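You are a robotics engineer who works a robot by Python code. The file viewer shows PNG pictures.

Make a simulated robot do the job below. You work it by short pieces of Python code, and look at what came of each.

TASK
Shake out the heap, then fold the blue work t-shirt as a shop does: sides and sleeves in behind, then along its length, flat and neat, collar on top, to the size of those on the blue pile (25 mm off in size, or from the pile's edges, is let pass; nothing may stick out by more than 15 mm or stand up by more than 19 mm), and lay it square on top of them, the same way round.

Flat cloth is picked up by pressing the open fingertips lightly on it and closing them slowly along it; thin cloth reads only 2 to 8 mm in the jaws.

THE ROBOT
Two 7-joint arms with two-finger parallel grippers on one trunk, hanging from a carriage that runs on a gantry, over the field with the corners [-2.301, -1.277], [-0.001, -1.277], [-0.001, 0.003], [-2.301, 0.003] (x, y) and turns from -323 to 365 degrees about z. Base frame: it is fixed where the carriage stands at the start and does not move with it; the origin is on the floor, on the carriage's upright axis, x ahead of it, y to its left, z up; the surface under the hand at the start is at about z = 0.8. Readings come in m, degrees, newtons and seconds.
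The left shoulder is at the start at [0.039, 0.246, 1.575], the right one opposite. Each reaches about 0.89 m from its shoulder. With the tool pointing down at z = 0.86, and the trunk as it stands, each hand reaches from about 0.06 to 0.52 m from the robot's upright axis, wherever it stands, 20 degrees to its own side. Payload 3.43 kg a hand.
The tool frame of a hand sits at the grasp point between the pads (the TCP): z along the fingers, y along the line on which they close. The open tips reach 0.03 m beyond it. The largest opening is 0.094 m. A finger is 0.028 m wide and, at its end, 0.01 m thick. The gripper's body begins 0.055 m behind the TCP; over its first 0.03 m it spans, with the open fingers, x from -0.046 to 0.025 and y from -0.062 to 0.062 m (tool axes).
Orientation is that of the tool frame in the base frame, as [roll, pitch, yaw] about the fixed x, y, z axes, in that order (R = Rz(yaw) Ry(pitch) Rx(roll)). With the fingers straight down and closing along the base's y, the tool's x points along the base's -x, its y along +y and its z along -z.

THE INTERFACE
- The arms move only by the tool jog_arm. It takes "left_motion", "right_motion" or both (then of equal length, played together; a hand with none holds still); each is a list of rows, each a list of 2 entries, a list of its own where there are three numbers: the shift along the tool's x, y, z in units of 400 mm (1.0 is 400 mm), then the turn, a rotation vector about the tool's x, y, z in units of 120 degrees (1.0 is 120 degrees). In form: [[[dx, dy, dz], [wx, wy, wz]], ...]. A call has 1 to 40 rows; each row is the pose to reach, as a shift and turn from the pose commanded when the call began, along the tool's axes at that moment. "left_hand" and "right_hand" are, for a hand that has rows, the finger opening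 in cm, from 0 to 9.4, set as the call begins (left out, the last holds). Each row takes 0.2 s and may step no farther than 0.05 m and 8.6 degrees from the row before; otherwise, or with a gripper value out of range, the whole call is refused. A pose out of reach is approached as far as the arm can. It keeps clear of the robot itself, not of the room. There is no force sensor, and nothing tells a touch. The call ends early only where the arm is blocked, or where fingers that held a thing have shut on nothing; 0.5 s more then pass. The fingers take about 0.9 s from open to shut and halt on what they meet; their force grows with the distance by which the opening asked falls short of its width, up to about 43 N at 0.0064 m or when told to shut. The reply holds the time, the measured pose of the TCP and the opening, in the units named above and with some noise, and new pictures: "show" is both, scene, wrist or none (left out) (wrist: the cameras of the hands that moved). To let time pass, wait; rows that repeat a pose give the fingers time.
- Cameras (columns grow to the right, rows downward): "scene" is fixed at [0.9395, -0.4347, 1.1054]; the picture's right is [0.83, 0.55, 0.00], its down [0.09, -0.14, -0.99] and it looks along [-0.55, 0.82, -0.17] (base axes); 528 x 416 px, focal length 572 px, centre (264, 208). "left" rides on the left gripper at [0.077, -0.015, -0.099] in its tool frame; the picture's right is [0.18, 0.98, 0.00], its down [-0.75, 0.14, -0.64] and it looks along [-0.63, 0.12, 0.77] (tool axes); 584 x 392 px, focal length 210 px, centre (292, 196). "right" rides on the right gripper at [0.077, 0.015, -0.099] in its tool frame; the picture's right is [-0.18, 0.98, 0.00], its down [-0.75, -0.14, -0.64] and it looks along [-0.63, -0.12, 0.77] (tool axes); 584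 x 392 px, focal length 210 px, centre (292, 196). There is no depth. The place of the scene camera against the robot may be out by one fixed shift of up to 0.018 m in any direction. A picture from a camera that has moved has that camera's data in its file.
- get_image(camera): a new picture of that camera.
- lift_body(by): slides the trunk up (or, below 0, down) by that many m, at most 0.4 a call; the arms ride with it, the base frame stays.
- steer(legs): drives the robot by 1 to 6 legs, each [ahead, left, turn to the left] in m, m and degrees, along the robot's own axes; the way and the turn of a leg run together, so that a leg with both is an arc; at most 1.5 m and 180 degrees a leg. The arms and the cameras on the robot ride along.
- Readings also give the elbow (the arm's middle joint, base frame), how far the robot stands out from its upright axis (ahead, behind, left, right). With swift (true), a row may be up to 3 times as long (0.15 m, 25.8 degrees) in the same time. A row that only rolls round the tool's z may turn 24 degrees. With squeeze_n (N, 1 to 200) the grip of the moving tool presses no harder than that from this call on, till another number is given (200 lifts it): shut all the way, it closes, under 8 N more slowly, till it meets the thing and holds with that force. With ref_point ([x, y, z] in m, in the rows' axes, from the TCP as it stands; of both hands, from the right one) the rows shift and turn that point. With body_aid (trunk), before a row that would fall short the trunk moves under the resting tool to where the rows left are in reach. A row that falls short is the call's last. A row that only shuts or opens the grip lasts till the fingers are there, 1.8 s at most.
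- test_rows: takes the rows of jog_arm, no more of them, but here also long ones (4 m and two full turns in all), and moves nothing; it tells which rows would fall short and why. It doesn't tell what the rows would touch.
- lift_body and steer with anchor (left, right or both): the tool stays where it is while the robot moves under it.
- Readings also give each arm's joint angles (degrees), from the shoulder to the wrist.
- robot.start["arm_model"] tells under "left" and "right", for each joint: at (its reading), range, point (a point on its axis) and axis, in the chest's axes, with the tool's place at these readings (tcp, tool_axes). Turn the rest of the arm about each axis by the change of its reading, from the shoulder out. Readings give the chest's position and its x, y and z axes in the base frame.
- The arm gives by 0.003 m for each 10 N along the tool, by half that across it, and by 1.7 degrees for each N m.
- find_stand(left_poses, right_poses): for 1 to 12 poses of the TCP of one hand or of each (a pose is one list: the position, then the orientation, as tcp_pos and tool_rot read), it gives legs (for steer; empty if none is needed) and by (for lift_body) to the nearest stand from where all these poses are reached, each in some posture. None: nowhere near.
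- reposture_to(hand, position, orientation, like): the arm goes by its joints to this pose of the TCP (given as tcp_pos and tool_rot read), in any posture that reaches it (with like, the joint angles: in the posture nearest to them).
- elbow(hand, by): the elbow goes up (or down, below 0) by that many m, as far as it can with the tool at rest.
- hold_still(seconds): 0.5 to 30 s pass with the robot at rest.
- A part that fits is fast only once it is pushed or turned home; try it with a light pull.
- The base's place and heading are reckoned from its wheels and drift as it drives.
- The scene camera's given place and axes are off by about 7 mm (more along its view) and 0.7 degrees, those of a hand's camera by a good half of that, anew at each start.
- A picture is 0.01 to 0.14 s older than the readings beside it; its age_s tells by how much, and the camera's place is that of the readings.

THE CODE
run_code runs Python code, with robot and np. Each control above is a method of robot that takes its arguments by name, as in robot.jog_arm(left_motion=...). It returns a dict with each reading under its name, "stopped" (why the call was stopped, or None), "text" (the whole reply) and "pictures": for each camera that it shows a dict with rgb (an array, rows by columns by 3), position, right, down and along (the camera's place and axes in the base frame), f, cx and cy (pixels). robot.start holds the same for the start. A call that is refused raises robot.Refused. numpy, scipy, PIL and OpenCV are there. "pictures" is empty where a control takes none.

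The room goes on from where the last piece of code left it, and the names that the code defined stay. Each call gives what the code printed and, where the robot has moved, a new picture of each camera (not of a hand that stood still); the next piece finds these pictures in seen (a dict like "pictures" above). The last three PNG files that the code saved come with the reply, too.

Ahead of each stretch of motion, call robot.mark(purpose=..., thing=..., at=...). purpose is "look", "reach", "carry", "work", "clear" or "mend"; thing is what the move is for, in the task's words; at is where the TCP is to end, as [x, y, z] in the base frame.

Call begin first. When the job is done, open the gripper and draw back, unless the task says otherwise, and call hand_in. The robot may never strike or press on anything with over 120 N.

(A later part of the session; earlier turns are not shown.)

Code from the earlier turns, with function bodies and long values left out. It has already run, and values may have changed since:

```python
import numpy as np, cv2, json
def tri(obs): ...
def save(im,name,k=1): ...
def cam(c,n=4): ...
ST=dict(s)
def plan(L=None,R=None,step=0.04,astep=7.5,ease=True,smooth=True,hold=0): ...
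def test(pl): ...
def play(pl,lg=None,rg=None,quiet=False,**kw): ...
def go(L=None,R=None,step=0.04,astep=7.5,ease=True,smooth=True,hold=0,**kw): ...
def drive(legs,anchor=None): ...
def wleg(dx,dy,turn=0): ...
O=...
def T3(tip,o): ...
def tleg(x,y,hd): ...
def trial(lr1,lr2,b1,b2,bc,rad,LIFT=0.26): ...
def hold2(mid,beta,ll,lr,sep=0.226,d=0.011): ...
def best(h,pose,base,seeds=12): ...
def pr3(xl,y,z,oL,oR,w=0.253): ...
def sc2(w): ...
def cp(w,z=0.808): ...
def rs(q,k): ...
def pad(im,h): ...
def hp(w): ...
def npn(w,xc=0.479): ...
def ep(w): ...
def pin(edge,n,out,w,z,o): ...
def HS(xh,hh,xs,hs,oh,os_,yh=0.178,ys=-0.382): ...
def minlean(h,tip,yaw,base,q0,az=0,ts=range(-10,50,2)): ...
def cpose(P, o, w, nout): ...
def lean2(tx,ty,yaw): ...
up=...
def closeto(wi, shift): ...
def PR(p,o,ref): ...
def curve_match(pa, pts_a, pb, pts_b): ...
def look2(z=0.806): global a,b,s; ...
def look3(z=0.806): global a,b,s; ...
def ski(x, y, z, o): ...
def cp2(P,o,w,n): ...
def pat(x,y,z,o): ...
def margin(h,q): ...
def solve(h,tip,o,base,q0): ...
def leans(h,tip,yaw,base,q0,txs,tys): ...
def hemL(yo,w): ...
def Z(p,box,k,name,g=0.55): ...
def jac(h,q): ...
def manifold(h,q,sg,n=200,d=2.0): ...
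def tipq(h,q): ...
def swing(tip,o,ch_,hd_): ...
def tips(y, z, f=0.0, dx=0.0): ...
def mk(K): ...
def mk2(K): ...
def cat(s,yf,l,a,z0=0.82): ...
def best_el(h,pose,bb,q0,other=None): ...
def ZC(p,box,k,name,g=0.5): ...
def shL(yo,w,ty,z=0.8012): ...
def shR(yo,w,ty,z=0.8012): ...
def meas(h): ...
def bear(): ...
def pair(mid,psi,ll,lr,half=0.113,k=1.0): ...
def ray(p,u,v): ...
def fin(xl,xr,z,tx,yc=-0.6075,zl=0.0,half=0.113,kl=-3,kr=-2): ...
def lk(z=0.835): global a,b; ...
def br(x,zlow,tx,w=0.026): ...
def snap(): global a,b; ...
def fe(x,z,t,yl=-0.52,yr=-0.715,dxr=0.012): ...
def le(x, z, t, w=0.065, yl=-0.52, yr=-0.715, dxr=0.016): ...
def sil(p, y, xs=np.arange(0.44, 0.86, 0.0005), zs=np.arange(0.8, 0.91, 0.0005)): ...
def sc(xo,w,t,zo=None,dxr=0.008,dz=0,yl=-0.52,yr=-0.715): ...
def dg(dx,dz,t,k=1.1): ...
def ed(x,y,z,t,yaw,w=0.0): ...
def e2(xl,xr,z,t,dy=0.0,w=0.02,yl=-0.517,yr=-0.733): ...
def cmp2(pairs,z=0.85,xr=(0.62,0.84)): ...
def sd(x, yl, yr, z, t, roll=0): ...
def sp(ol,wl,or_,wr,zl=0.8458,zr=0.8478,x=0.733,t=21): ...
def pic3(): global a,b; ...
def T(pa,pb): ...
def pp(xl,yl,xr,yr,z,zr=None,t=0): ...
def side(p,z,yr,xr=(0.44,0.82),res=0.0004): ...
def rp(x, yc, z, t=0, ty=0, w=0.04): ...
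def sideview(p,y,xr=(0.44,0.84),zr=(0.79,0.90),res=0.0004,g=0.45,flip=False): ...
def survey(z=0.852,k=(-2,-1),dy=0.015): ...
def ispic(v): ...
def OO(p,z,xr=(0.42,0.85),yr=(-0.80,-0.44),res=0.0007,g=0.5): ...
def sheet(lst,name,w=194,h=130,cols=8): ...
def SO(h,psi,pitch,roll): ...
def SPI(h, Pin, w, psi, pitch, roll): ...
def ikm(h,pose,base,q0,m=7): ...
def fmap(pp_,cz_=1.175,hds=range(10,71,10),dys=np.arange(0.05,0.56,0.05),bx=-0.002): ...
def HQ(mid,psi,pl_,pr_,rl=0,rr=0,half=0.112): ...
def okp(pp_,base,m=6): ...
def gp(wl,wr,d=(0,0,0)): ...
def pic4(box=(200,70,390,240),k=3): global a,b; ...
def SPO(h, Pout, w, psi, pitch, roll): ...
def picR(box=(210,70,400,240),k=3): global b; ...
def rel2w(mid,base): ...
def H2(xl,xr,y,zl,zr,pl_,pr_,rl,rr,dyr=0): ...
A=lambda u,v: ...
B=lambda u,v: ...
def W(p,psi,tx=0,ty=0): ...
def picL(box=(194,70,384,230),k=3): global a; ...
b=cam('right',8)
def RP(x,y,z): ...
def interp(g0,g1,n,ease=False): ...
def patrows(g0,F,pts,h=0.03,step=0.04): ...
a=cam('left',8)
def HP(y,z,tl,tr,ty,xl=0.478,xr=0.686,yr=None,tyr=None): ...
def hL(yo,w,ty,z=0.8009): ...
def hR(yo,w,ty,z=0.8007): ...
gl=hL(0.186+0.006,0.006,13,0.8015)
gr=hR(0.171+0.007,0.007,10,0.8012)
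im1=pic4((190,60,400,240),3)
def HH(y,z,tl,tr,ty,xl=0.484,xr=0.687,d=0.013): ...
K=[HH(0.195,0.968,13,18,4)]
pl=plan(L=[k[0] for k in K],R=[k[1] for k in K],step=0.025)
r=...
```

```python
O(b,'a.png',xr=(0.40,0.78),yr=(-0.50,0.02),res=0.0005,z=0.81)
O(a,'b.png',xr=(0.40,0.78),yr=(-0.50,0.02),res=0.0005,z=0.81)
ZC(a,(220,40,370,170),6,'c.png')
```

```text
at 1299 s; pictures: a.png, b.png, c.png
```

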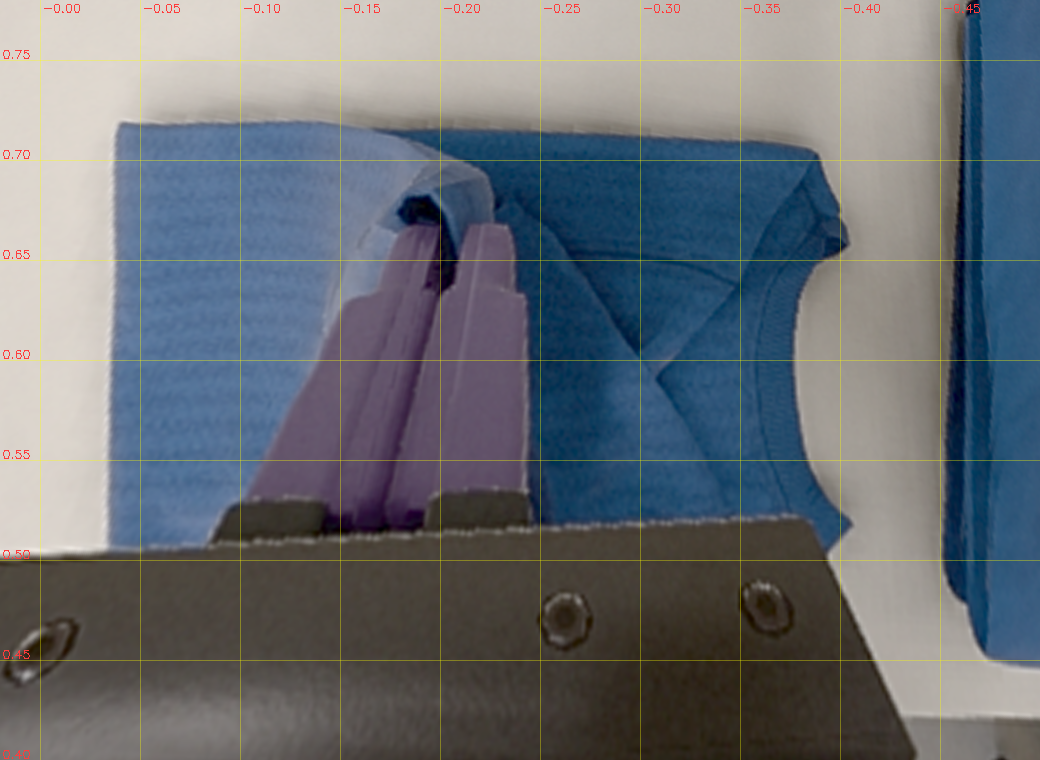

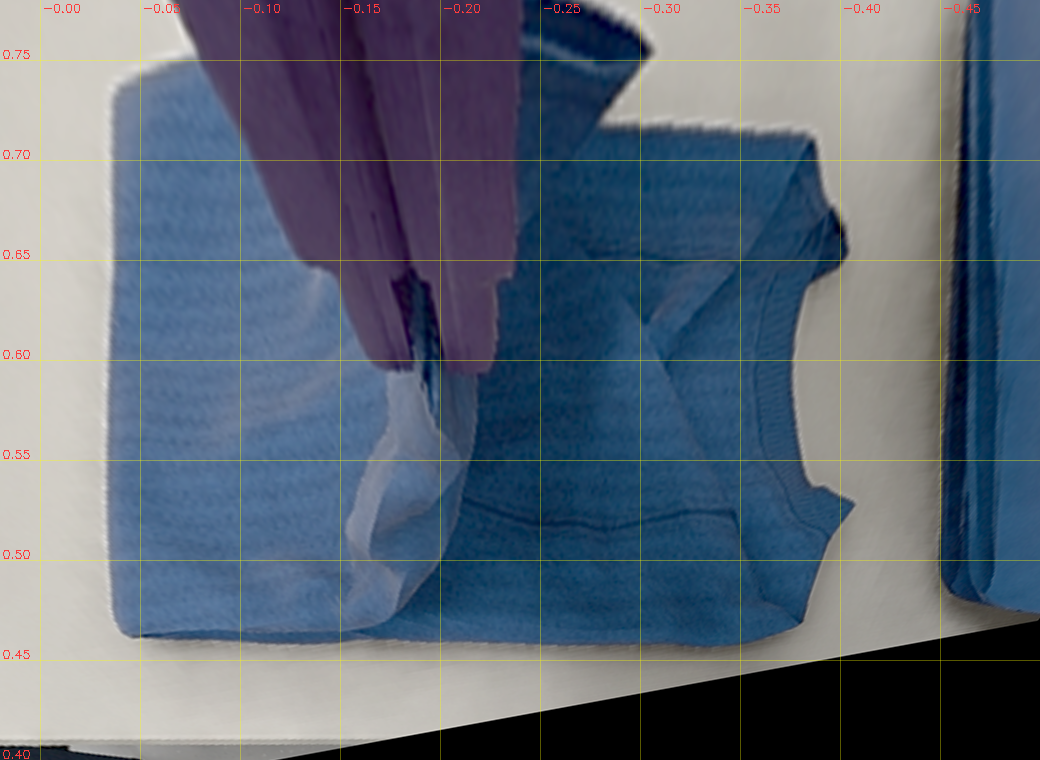

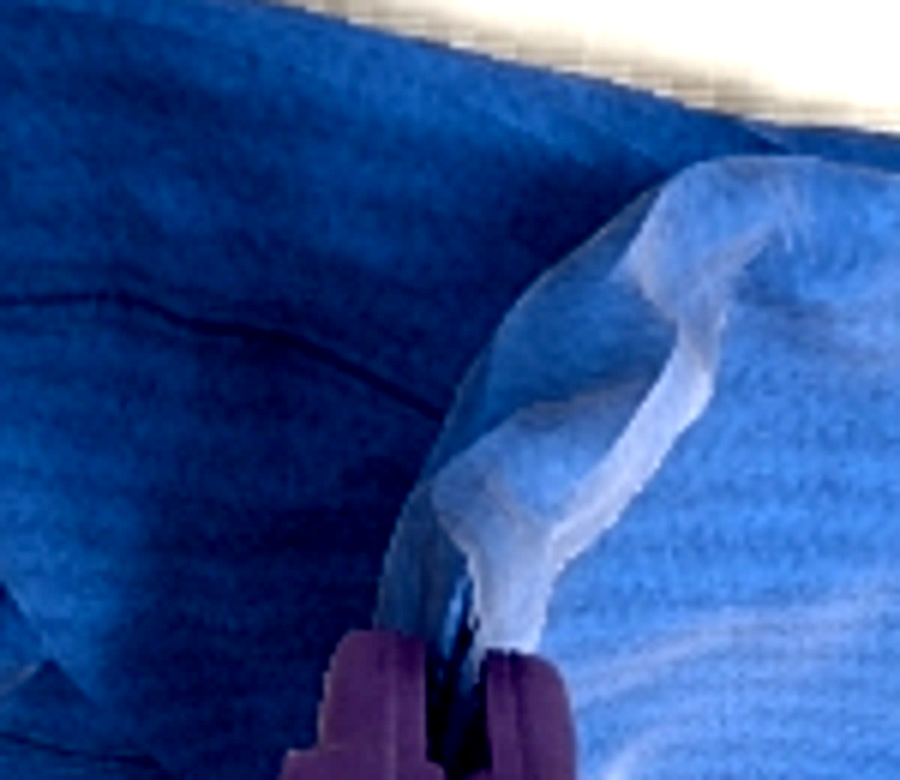

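```python
QL0=np.array(ST['left_joint angles']);QR0=np.array(ST['right_joint angles'])
for by in (-0.50,-0.515,-0.53,-0.55):
    base=(-0.0155,by,34.6,1.184)
    print(by,[okp(HH(-0.354,0.816,tl,tr,ty,0.481,0.683,-0.002),base) for tl,tr,ty in ((13,18,0),(13,18,8),(16,18,8),(9,13,0),(9,13,8))])
bear()
```

```text
-0.5 ['7', '6', '8', '6', 'l']
-0.515 ['7', '7', '8', '6', 'l']
-0.53 ['6', '7', '8', '6', '6']
-0.55 ['6', '7', '8', '5', '6']
left rot err [0. 0. 0.] tips [array([ 0.48 , -0.229,  0.968]), array([ 0.48 , -0.225,  0.969])]
right rot err [0. 0. 0.] tips [array([ 0.683, -0.239,  0.968]), array([ 0.683, -0.243,  0.968])]
at 1299 s; pictures: none, as the robot has not moved
```

```python
print(okp(HH(-0.354,0.816,14,18,3,0.481,0.683,-0.002),(-0.0155,-0.489,34.6,1.184)))
robot.mark(purpose='work',thing='blue t-shirt, folded along its length',at=[0.475,-0.354,0.85])
r=drive([wleg(0.0,-0.06)])
K=[HH(-0.325,0.91,14,18,3,0.481,0.683,0.003),HH(-0.349,0.85,14,18,2,0.481,0.683,-0.002)]
pl=plan(L=[k[0] for k in K],R=[k[1] for k in K],step=0.022)
r=test(pl)
if 'every row' in r['text']:
    play(pl);snap()
    O(b,'a.png',xr=(0.40,0.78),yr=(-0.50,0.02),res=0.0005,z=0.81)
    O(a,'b.png',xr=(0.40,0.78),yr=(-0.50,0.02),res=0.0005,z=0.81)
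```

```text
7
left [0.4734, -0.2878, 0.9976] err [0. 0. 0.] 0.0 grip 0.0048 q [111.2, -8.2, -105.8, 74.7, -71.4, 13.0, 140.0] elb [0.176, -0.147, 1.295]
right [0.6741, -0.3016, 0.9968] err [0. 0. 0.] 0.0 grip 0.0044 q [110.4, 22.6, -118.1, 66.9, -71.5, 8.4, -11.0] elb [0.468, -0.575, 1.283]
chest [-0.0178, -0.4841, 1.1836] base [-0.0207, -0.484, 34.5] t 1300.2
8 rows: every row is in reach
left [0.4742, -0.3494, 0.8788] err [ 0.5  0.6 -0.3] 0.3 grip 0.0048 q [99.1, -15.8, -111.2, 71.7, -63.4, 2.8, 145.3] elb [0.204, -0.179, 1.223]
right [0.6738, -0.3487, 0.8785] err [ 0.1 -0.7 -0. ] 0.3 grip 0.0044 q [100.8, 29.2, -120.4, 73.7, -62.9, -1.2, -9.8] elb [0.488, -0.607, 1.226]
chest [-0.0178, -0.4846, 1.1835] base [-0.0207, -0.4842, 34.5] t 1303.3
at 1303 s; pictures: scene, right, left, a.png, b.png
```

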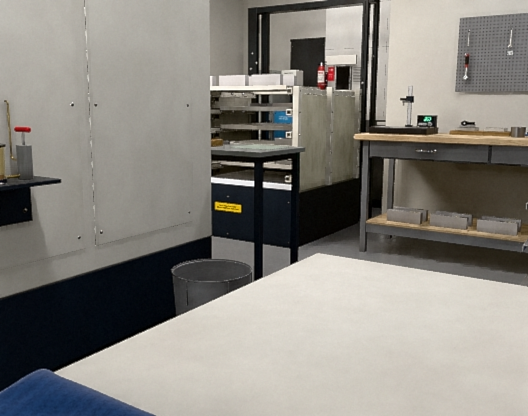

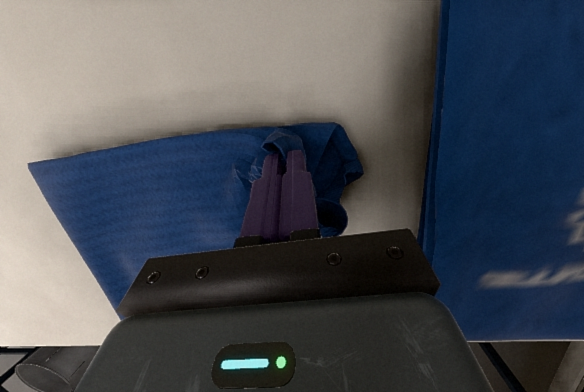

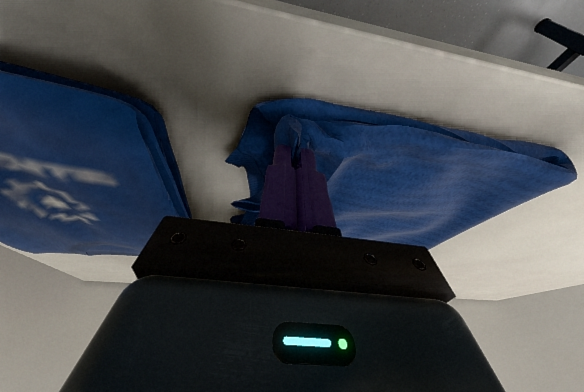

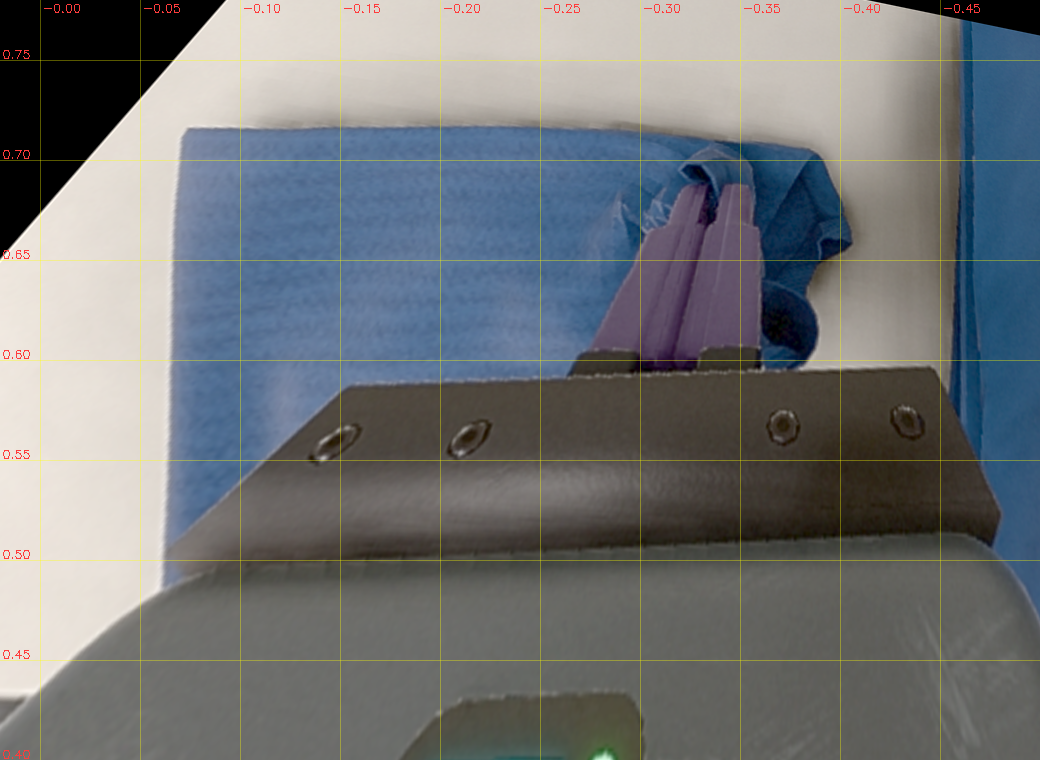

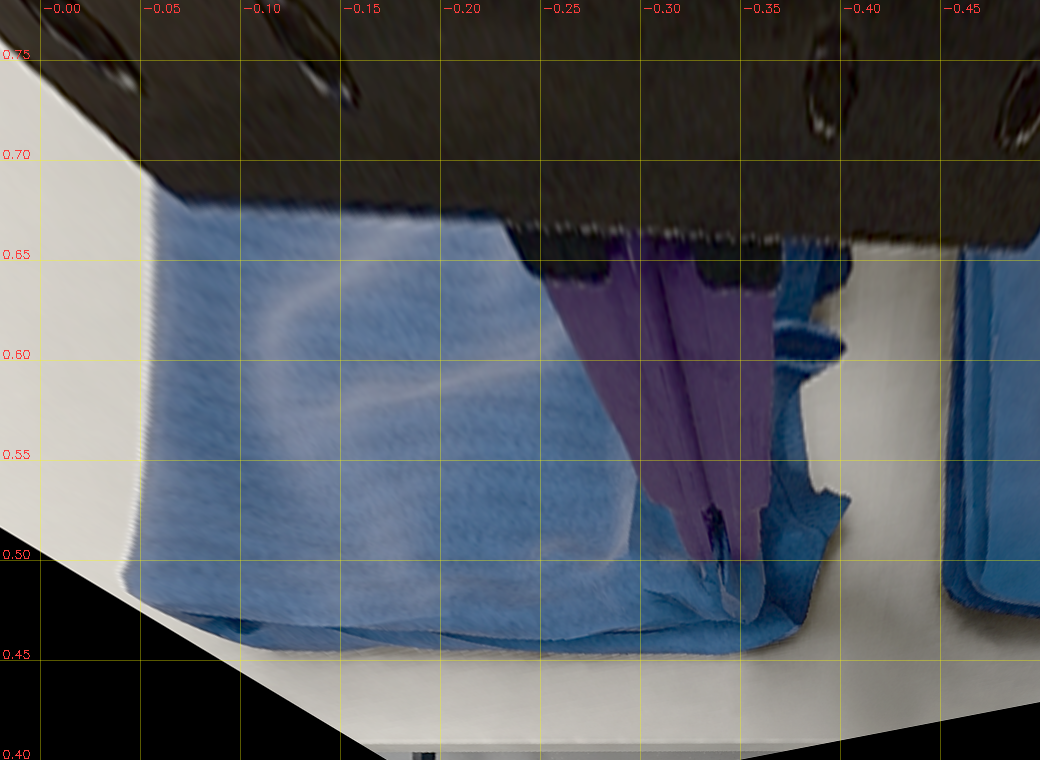

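```python
a=cam('left',8);b=cam('right',8);s=cam('scene',4)
ZC(a,(200,85,380,235),6,'a.png');ZC(b,(210,105,390,255),6,'b.png')
print(tri([(a,231,204),(b,347,216)]))
```

```text
(array([ 0.614, -0.397,  0.805]), [array([6. , 0.2]), array([7.8, 0.1])])
at 1303 s; pictures: a.png, b.png
```

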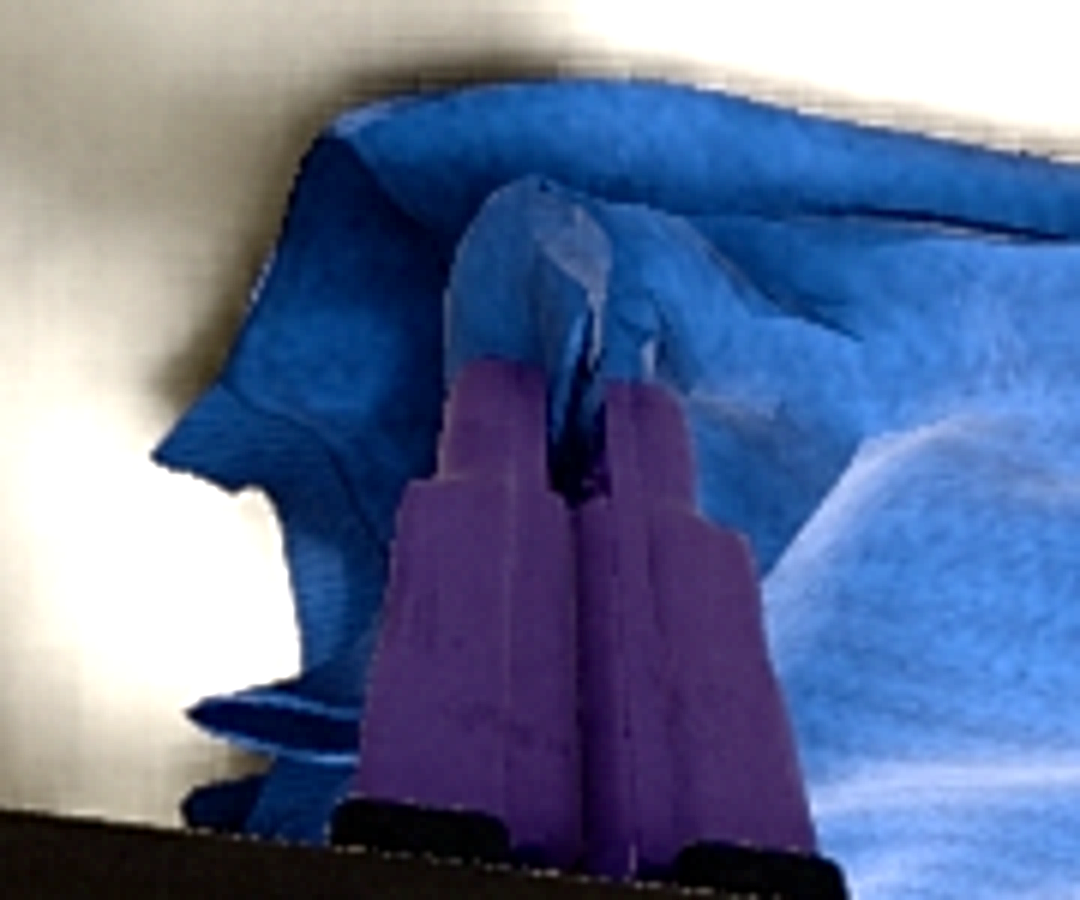

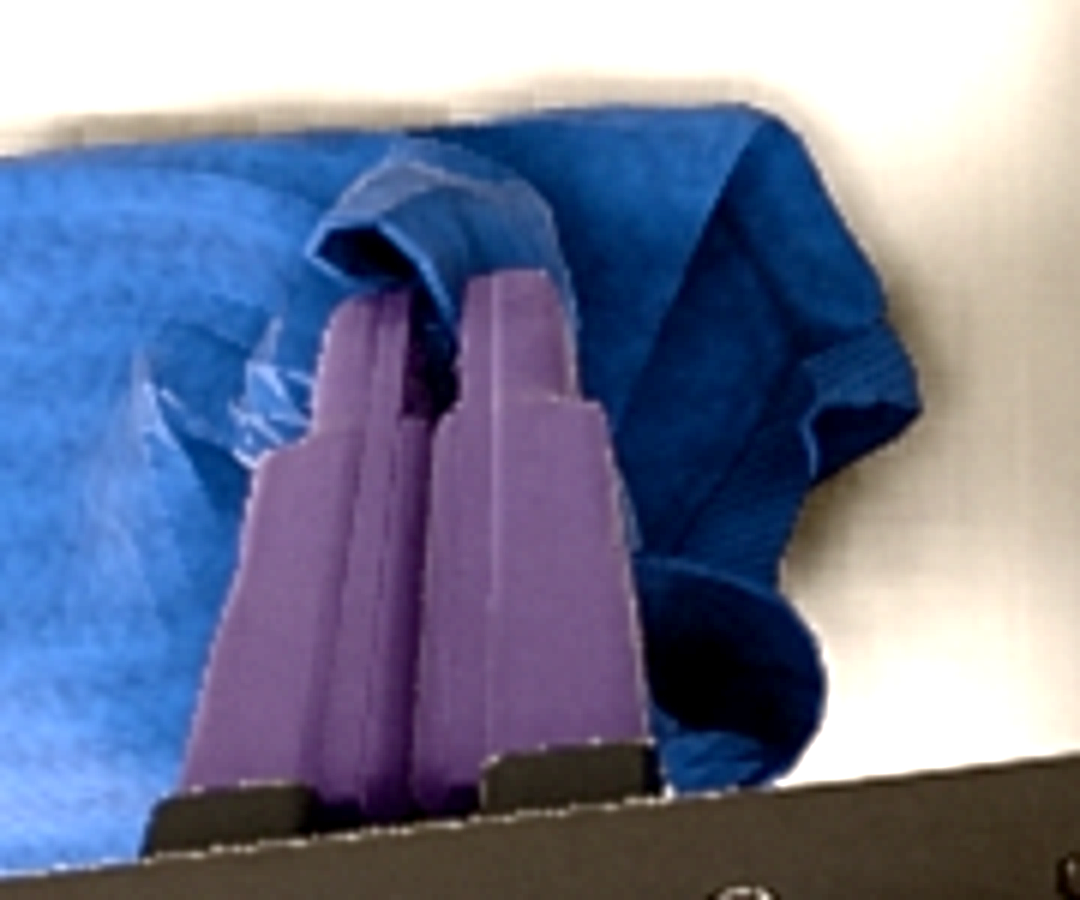

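```python
QL0=np.array(ST['left_joint angles']);QR0=np.array(ST['right_joint angles'])
for base in [(-0.012,-0.58,35,1.184),(-0.012,-0.60,37,1.184),(-0.012,-0.62,38,1.184),(-0.012,-0.62,41,1.184)]:
    print(base,[okp(HH(y,z,tl,tr,ty,0.481,0.683,0.0),base) for y,z,tl,tr,ty in ((-0.349,0.85,14,18,2),(-0.372,0.818,8,12,15),(-0.372,0.818,8,12,28),(-0.375,0.805,6,10,8),(-0.365,0.805,6,10,18),(-0.36,0.805,6,10,28),(-0.35,0.9,6,10,10))])
```

```text
(-0.012, -0.58, 35, 1.184) ['6', 'l', 'l', '5', 'l', 'l', '5']
(-0.012, -0.6, 37, 1.184) ['6', 'l', 'l', '5', 'l', 'l', '5']
(-0.012, -0.62, 38, 1.184) ['6', 'l', 'l', '5', 'l', 'l', '5']
(-0.012, -0.62, 41, 1.184) ['7', 'l', 'l', 'l', 'l', 'l', 'l']
at 1303 s; pictures: none, as the robot has not moved
```

```python
print([j['range'] for j in robot.start['arm_model']['left']['joints']] if 'joints' in robot.start['arm_model']['left'] else robot.start['arm_model']['left'])
for base in [(-0.012,-0.60,37,1.184),(-0.012,-0.60,32,1.184),(-0.012,-0.62,34,1.184),(-0.012,-0.65,36,1.184),(-0.012,-0.65,36,1.25)]:
    for ty in (8,15,22,28):
        g=HH(-0.365,0.805,7,11,ty,0.481,0.683,0.0)
        ql,el=ikm('left',g[0],base,QL0,6);qr,er=ikm('right',g[1],base,QR0,6)
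        print(base,ty,np.round(ql),round(el,1),np.round(qr),round(er,1))
```

```text
{'at': [6.65, 2.73, 12.48, 91.12, 8.45, -98.29, -21.05], 'range': [[-66.0, 170.0], [-23.0, 147.0], [-147.0, 147.0], [2.0, 144.0], [-84.0, 84.0], [-115.0, 115.0], [-172.0, 172.0]], 'point': [[0.04, 0.1732, 0.0], [0.04, 0.2462, 0.0], [0.0518, 0.251, -0.1008], [0.1095, 0.2691, -0.3323], [0.3872, 0.3315, -0.3228], [0.4593, 0.3593, -0.3115], [0.4593, 0.3593, -0.3665]], 'axis': [[0.0, -1.0, 0.0], [0.9933, 0.0, 0.1158], [-0.1157, -0.0476, 0.9921], [0.22, -0.9753, -0.0211], [-0.1347, -0.0518, 0.9895], [0.3596, -0.9331, 0.0001], [-0.0001, 0.0, 1.0]], 'slides': [False, False, False, False, False, False, False], 'tcp': [0.4593, 0.3593, -0.5015], 'tool_axes': [[-1.0, -0.0004, -0.0001], [-0.0004, 1.0, 0.0], [0.0001, 0.0, -1.0]]}
(-0.012, -0.6, 37, 1.184) 8 [  93.  -17. -116.   58.  -68.    6.  130.] 0.0 [  92.   18. -120.   52.  -57.   10.  -13.] 0.0
(-0.012, -0.6, 37, 1.184) 15 [  86.  -17. -105.   55.  -78.  -11.  126.] 7.1 [  92.   25. -117.   60.  -51.    7.  -12.] 0.0
(-0.012, -0.6, 37, 1.184) 22 [  87.  -17. -107.   59.  -78.  -15.  129.] 21.1 [  91.   31. -115.   66.  -44.    5.  -13.] 0.0
(-0.012, -0.6, 37, 1.184) 28 [  87.  -17. -109.   62.  -78.  -18.  132.] 33.9 [  89.   36. -113.   70.  -38.    5.  -14.] 0.0
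(-0.012, -0.6, 32, 1.184) 8 [  96.  -10. -119.   66.  -65.    7.  137.] 0.0 [  91.    7. -124.   41.  -56.   17.  -15.] 0.0
(-0.012, -0.6, 32, 1.184) 15 [  96.  -16. -122.   63.  -69.    5.  139.] 0.0 [  91.   16. -118.   51.  -51.   11.  -15.] 0.0
(-0.012, -0.6, 32, 1.184) 22 [  91.  -17. -115.   60.  -78.   -6.  136.] 5.8 [  90.   22. -115.   58.  -44.    9.  -15.] 0.0
(-0.012, -0.6, 32, 1.184) 28 [  92.  -17. -117.   63.  -78.  -10.  139.] 20.0 [  88.   27. -113.   63.  -38.    8.  -16.] 0.0
(-0.012, -0.62, 34, 1.184) 8 [  96.  -11. -120.   64.  -64.    8.  134.] 0.0 [  91.    6. -125.   39.  -56.   19.  -14.] 0.0
(-0.012, -0.62, 34, 1.184) 15 [  96.  -16. -123.   61.  -68.    6.  136.] 0.0 [  91.   15. -118.   50.  -51.   12.  -14.] 0.0
(-0.012, -0.62, 34, 1.184) 22 [  90.  -17. -114.   57.  -78.   -8.  132.] 5.6 [  90.   22. -115.   57.  -44.    9.  -14.] 0.0
(-0.012, -0.62, 34, 1.184) 28 [  91.  -17. -115.   61.  -78.  -11.  135.] 18.9 [  88.   27. -113.   62.  -38.    8.  -15.] 0.0
(-0.012, -0.65, 36, 1.184) 8 [  96.  -12. -122.   61.  -63.   10.  130.] 0.0 [  89.    2. -129.   30.  -55.   24.  -13.] 0.0
(-0.012, -0.65, 36, 1.184) 15 [  96.  -16. -124.   59.  -66.    7.  132.] 0.0 [  90.   12. -119.   44.  -51.   14.  -13.] 0.0
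(-0.012, -0.65, 36, 1.184) 22 [  89.  -17. -113.   53.  -78.   -9.  126.] 3.0 [  89.   20. -115.   53.  -45.   10.  -13.] 0.0
(-0.012, -0.65, 36, 1.184) 28 [  89.  -17. -114.   57.  -78.  -13.  130.] 15.1 [  88.   25. -113.   58.  -39.    8.  -14.] 0.0
(-0.012, -0.65, 36, 1.25) 8 [  89.  -15. -127.   54.  -58.    9.  128.] 0.0 [  79.   -5. -141.   15.  -46.   33.   -8.] 1.2
(-0.012, -0.65, 36, 1.25) 15 [  84.  -17. -119.   48.  -68.   -3.  123.] 0.0 [  83.    7. -124.   34.  -44.   17.  -13.] 0.0
(-0.012, -0.65, 36, 1.25) 22 [ 71. -17. -92.  39. -78. -36. 108.] 1.7 [  82.   16. -117.   44.  -39.   11.  -15.] 0.0
(-0.012, -0.65, 36, 1.25) 28 [ 57. -17. -60.  38. -72. -78.  86.] 0.0 [  81.   21. -114.   50.  -33.    9.  -16.] 0.0
at 1303 s; pictures: none, as the robot has not moved
```

```python
robot.mark(purpose='work',thing='blue t-shirt, folded along its length',at=[0.477,-0.375,0.847])
r=drive([tleg(-0.014,-0.598,32)],anchor='both')
K=[HH(-0.366,0.829,11,15,10,0.481,0.683,0.002),HH(-0.373,0.817,9,12,14,0.481,0.683,0.003)]
pl=plan(L=[k[0] for k in K],R=[k[1] for k in K],step=0.012)
r=test(pl)
if 'every row' in r['text']:
    play(pl);snap()
    O(b,'a.png',xr=(0.40,0.78),yr=(-0.50,0.02),res=0.0005,z=0.81)
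    O(a,'b.png',xr=(0.40,0.78),yr=(-0.50,0.02),res=0.0005,z=0.81);save(pic4((190,70,400,240),3),'c.png')
```

```text
left [0.4742, -0.3496, 0.8792] err [0. 0. 0.] 0.0 grip 0.0048 q [100.0, 2.0, -113.5, 80.6, -60.3, 1.9, 137.8] elb [0.186, -0.204, 1.231]
right [0.6739, -0.3481, 0.8787] err [0. 0. 0.] 0.0 grip 0.0044 q [93.8, 1.3, -121.6, 37.9, -65.0, 10.3, -15.6] elb [0.432, -0.59, 1.19]
chest [-0.0106, -0.5987, 1.184] base [-0.0087, -0.5998, 32.0] t 1306.3
6 rows: every row is in reach
left [0.4766, -0.3801, 0.8467] err [0.2 0.1 0.9] 0.2 grip 0.0048 q [97.3, -13.9, -118.4, 67.3, -69.7, 2.2, 140.3] elb [0.222, -0.29, 1.21]
right [0.6773, -0.3832, 0.846] err [ 0.4 -0.1  0.5] 0.3 grip 0.0046 q [91.7, 18.9, -114.4, 56.1, -53.7, 7.1, -15.6] elb [0.477, -0.681, 1.181]
chest [-0.0106, -0.5988, 1.1841] base [-0.0087, -0.5999, 32.0] t 1308.0
at 1308 s; pictures: scene, right, left, a.png, b.png, c.png
```

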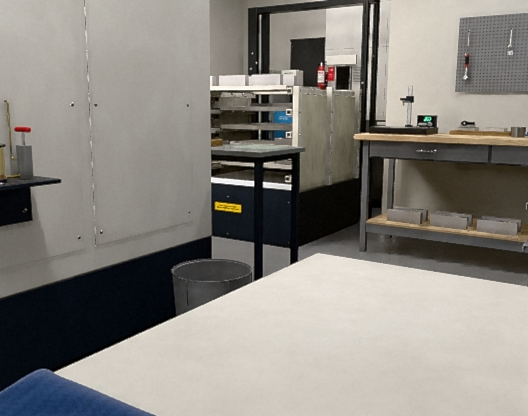

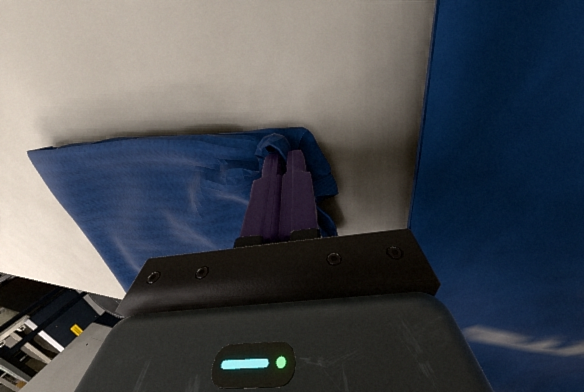

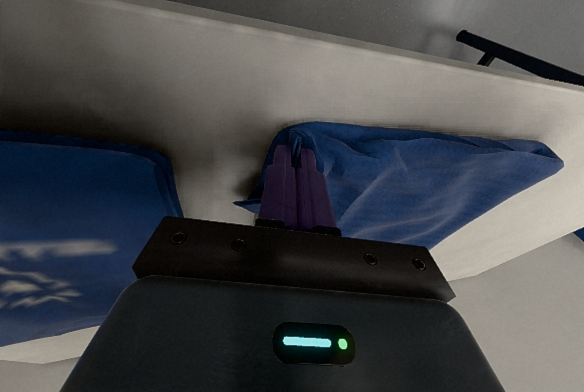

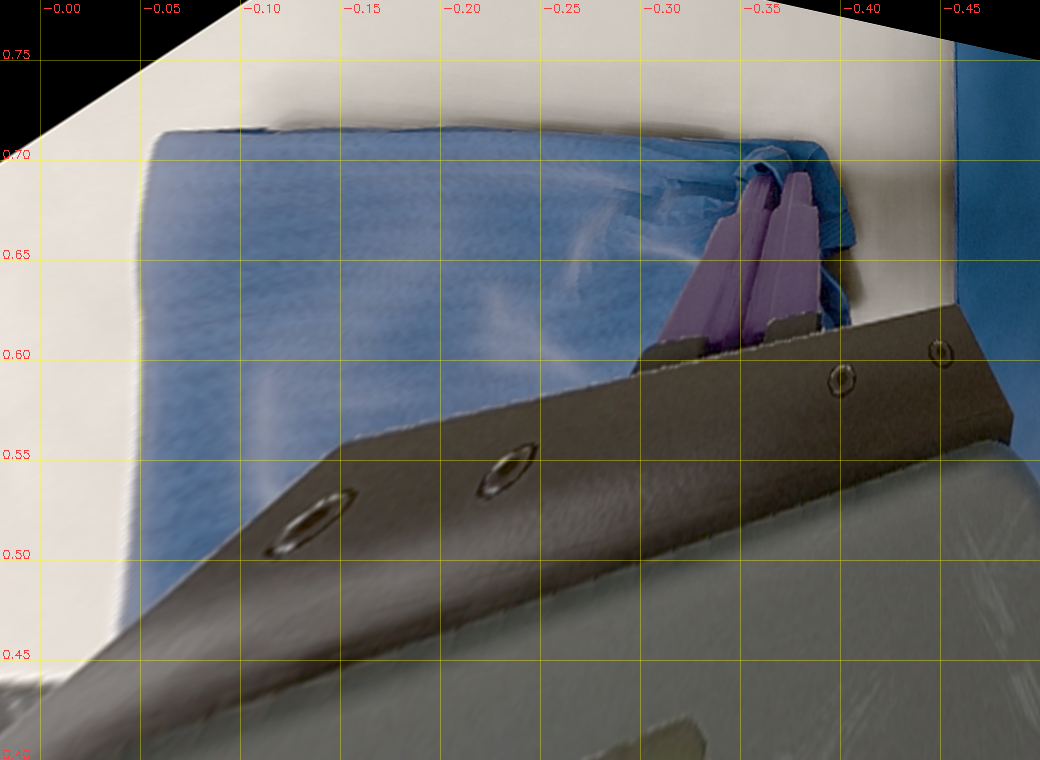

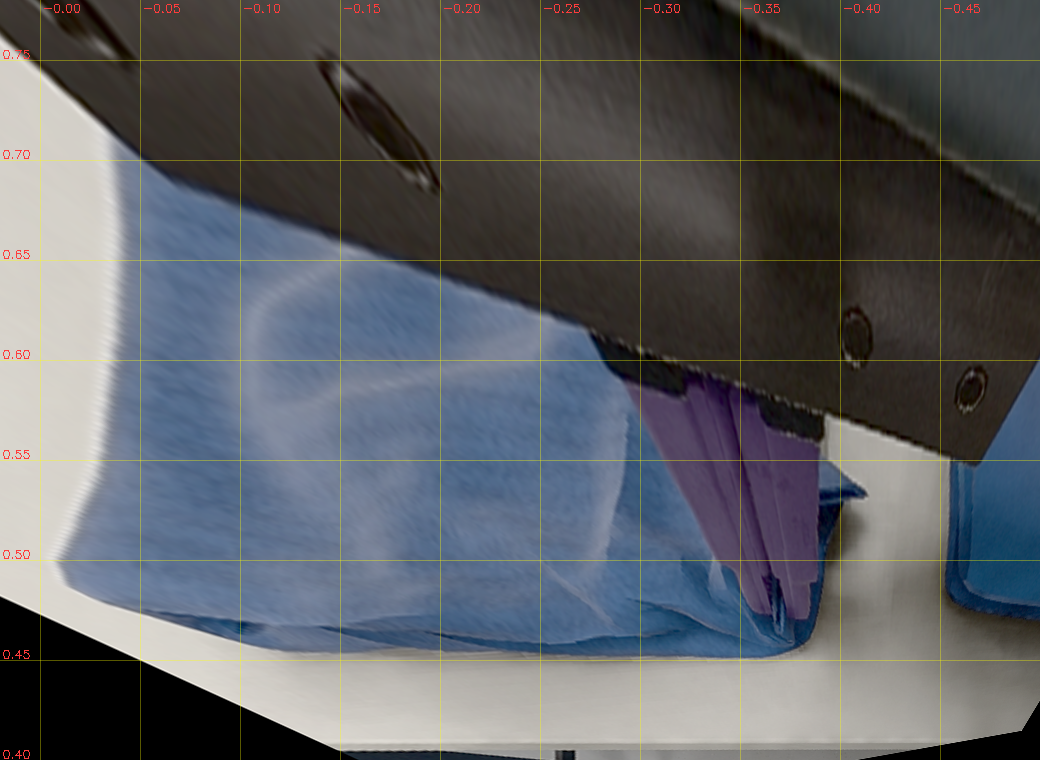

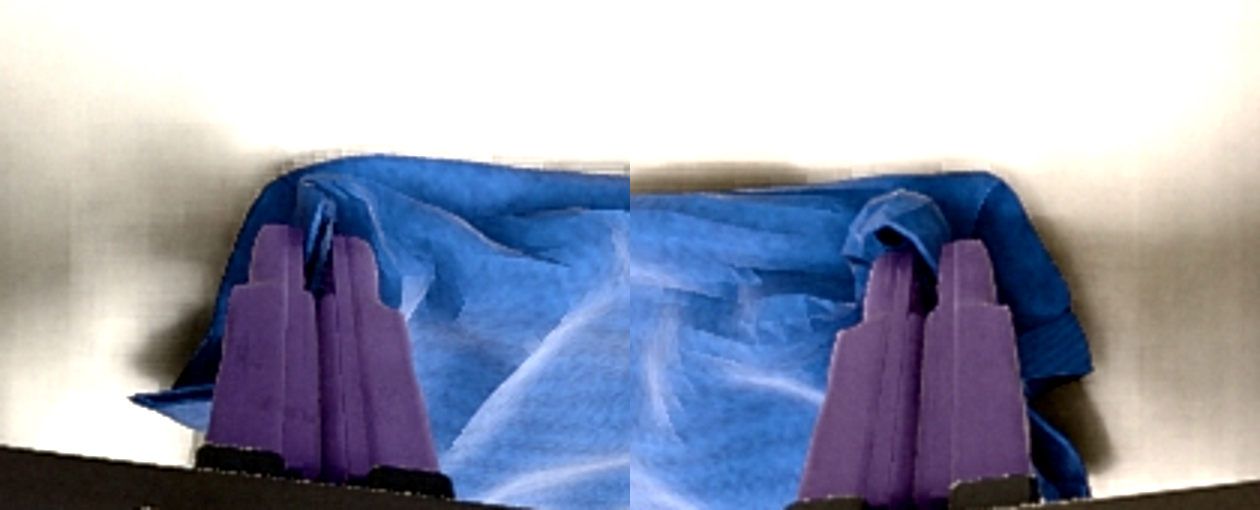

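```python
g=HH(-0.361,0.816,8,11,14,0.483,0.684,0.002)
go(L=[g[0]],R=[g[1]],step=0.008,quiet=True)
robot.mark(purpose='reach',thing='shoulders and hem of the blue t-shirt',at=[0.483,-0.385,0.85])
nC=np.array([0,-1.,0])
def sL(yo,w,ty,z=0.8005,x=0.487): return cp2((x,yo,z),lean2(7,ty,0),w,nC)
def sR(yo,w,ty,z=0.8003,x=0.684): return cp2((x,yo,z),lean2(10,ty,180),w,nC)
gl=sL(-0.399,0.046,13,0.815);gr=sR(-0.404,0.05,12,0.815)
mid=lambda a_,b_,t:interp(a_,b_,100)[int(t*100)-1]
pl={'left':[up(g[0],(0,0,0.002)),up(mid(g[0],gl,0.5),(0,0,0.003)),gl],'right':[up(g[1],(0,0,0.002)),up(mid(g[1],gr,0.5),(0,0,0.003)),gr]}
r=test(pl)
if 'every row' in r['text']:
    play(pl,lg=4.6,rg=5.0);snap();bear()
    O(b,'a.png',xr=(0.56,0.76),yr=(-0.46,-0.26),res=0.0003,z=0.81)
    O(a,'b.png',xr=(0.42,0.62),yr=(-0.46,-0.26),res=0.0003,z=0.81);save(pic4((190,70,400,240),3),'c.png')
```

```text
3 rows: every row is in reach
left [0.4825, -0.3844, 0.8507] err [-0.6 -1.1 -0.1] 0.3 grip 0.0464 q [96.9, -15.7, -118.2, 62.8, -71.1, 5.3, 137.9] elb [0.225, -0.3, 1.208]
right [0.6781, -0.3863, 0.8513] err [-0.4 -0.6 -0.1] 0.3 grip 0.0504 q [92.2, 16.7, -114.9, 51.8, -56.8, 11.1, -17.2] elb [0.473, -0.669, 1.183]
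chest [-0.0107, -0.5993, 1.184] base [-0.0087, -0.5999, 32.0] t 1310.5
left rot err [ 0.3  -0.08  0.11] tips [array([ 0.486, -0.4  ,  0.816]), array([ 0.486, -0.355,  0.827])]
right rot err [0.1  0.18 0.25] tips [array([ 0.682, -0.355,  0.828]), array([ 0.684, -0.405,  0.817])]
at 1311 s; pictures: scene, right, left, a.png, b.png, c.png
```

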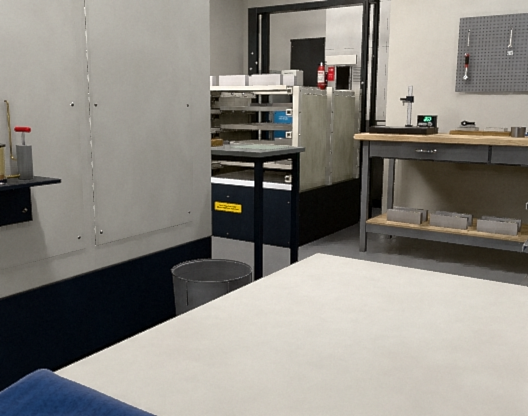

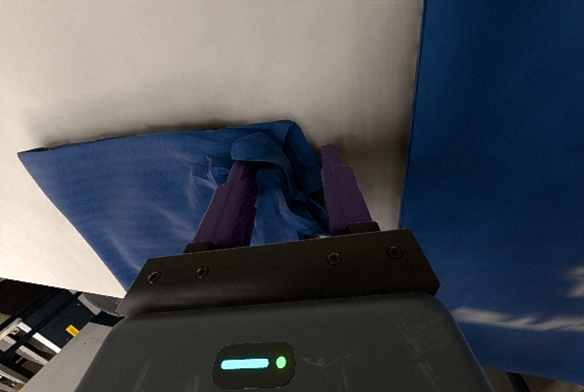

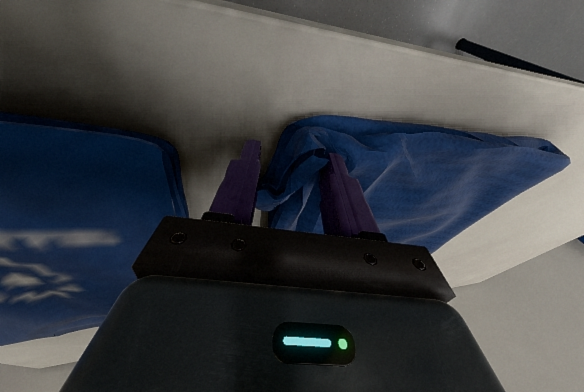

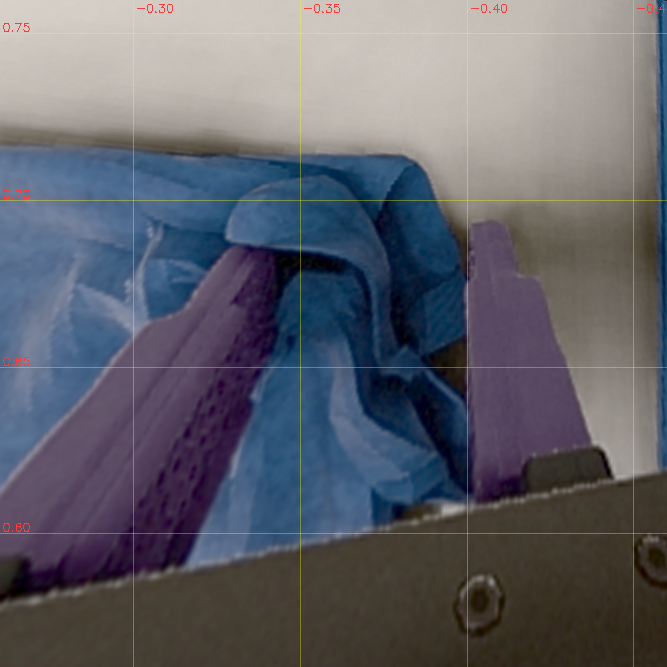

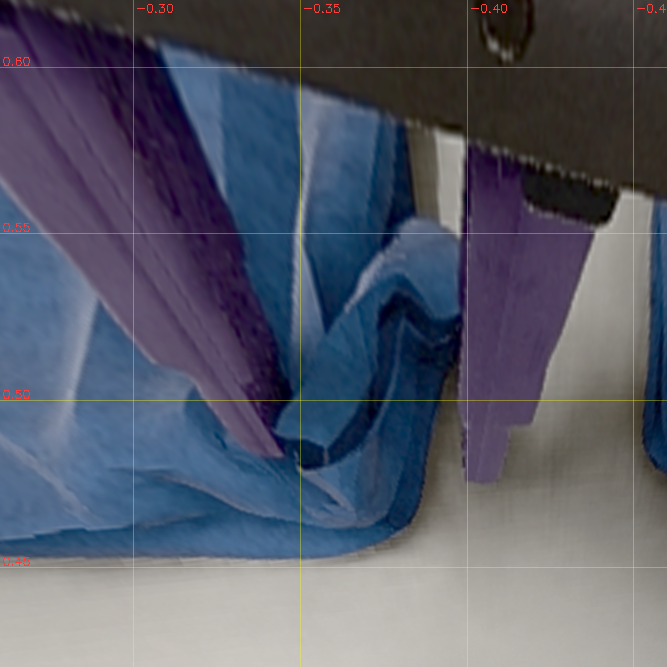

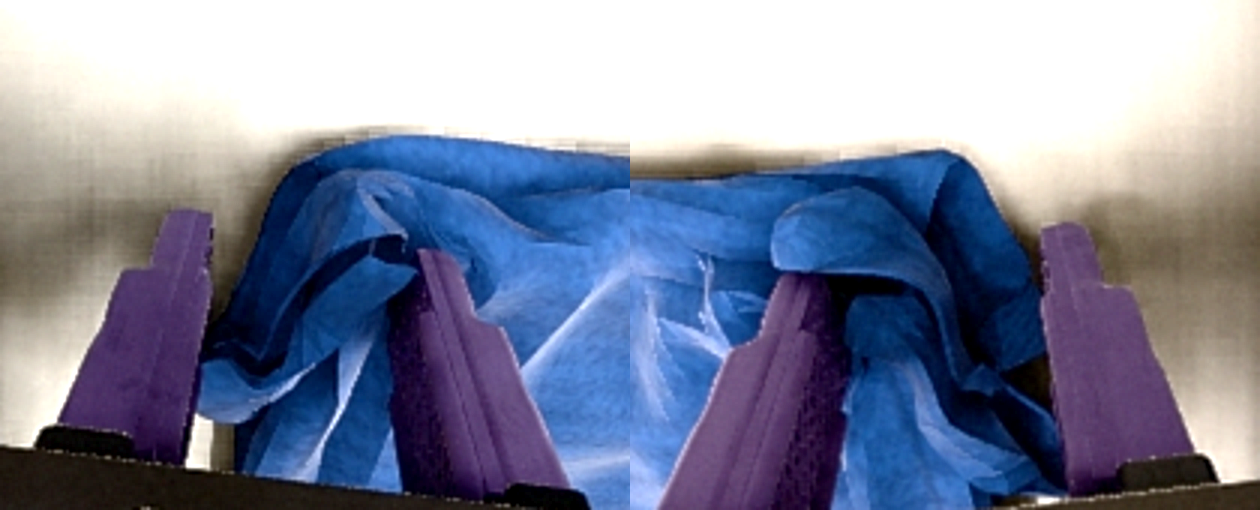

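```python
gl=sL(-0.399,0.046,13,0.8006);gr=sR(-0.406,0.05,12,0.8004,x=0.687)
pl=plan(L=[gl],R=[gr],step=0.008)
r=test(pl)
if 'every row' in r['text']:
    play(pl);bear();save(pic4((190,70,400,240),3),'c.png')
```

```text
2 rows: every row is in reach
left [0.4828, -0.384, 0.8382] err [-0.3 -0.7  1.8] 0.3 grip 0.0462 q [95.4, -16.2, -118.9, 61.6, -70.3, 4.6, 137.5] elb [0.225, -0.303, 1.199]
right [0.681, -0.3879, 0.8381] err [-0.5 -0.2  1.3] 0.3 grip 0.0502 q [90.7, 16.2, -115.3, 50.0, -55.7, 11.3, -18.0] elb [0.472, -0.666, 1.175]
chest [-0.0107, -0.599, 1.1842] base [-0.0087, -0.5999, 32.0] t 1311.2
left rot err [0.3  0.02 0.11] tips [array([ 0.487, -0.4  ,  0.804]), array([ 0.486, -0.355,  0.815])]
right rot err [0.1  0.18 0.25] tips [array([ 0.685, -0.357,  0.814]), array([ 0.686, -0.406,  0.804])]
at 1311 s; pictures: scene, right, left, c.png
```

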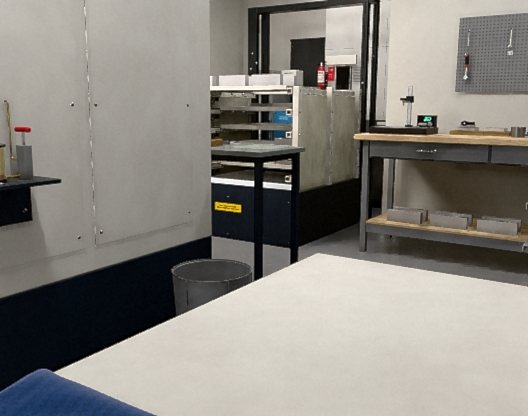

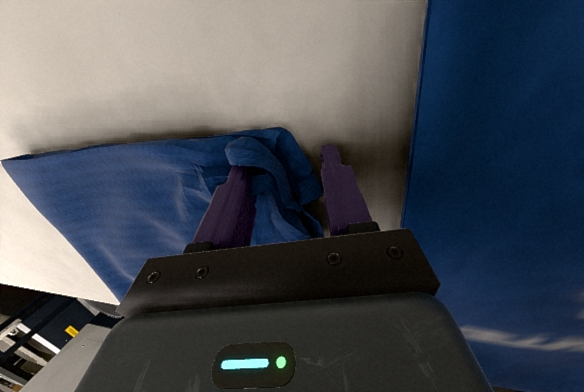

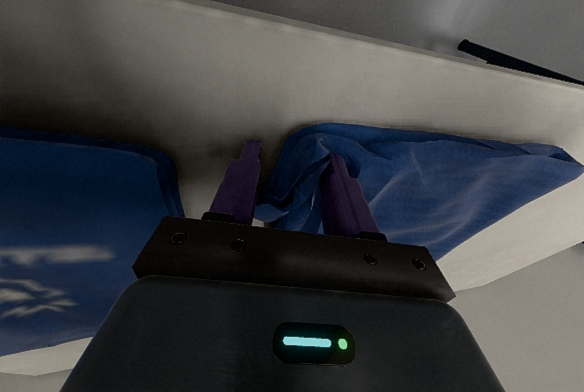

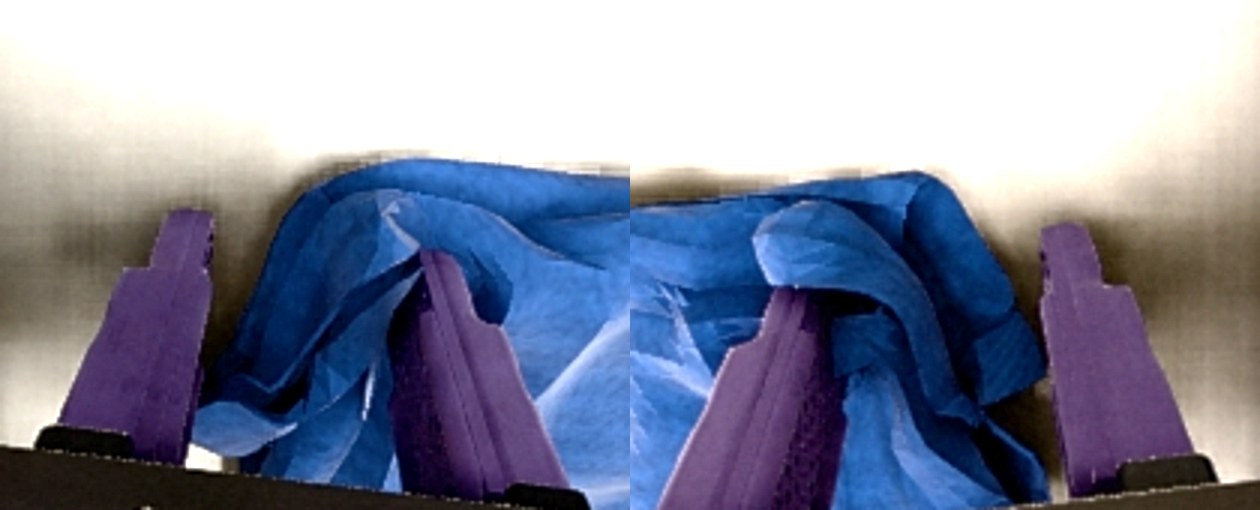

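```python
robot.mark(purpose='work',thing='shoulders and hem of the blue t-shirt, pinched',at=[0.483,-0.37,0.84])
gl=sL(-0.355-0.032*0.95,0.032,18,0.7998);gr=sR(-0.357-0.034*0.95,0.034,18,0.7998,x=0.687)
pl={'left':[gl],'right':[gr]}
r=test(pl)
if 'every row' in r['text']:
    play(pl,lg=3.2,rg=3.4);bear();save(pic4((190,70,400,240),3),'c.png')
```

```text
1 rows: every row is in reach
left [0.4837, -0.3839, 0.8375] err [ 0.5 -4.5  2.8] 0.8 grip 0.031 q [95.3, -18.9, -120.6, 59.4, -72.4, 3.9, 137.7] elb [0.228, -0.318, 1.197]
right [0.6825, -0.3861, 0.8379] err [ 0.9 -3.8  2.5] 0.9 grip 0.0334 q [89.8, 20.2, -112.7, 54.2, -51.4, 9.9, -17.6] elb [0.48, -0.688, 1.171]
chest [-0.0101, -0.6004, 1.1839] base [-0.0086, -0.5999, 32.0] t 1312.3
left rot err [-0.79  0.08 -0.14] tips [array([ 0.487, -0.39 ,  0.804]), array([ 0.487, -0.36 ,  0.814])]
right rot err [-0.78  0.34 -0.12] tips [array([ 0.687, -0.361,  0.815]), array([ 0.688, -0.393,  0.805])]
at 1313 s; pictures: scene, right, left, c.png
```

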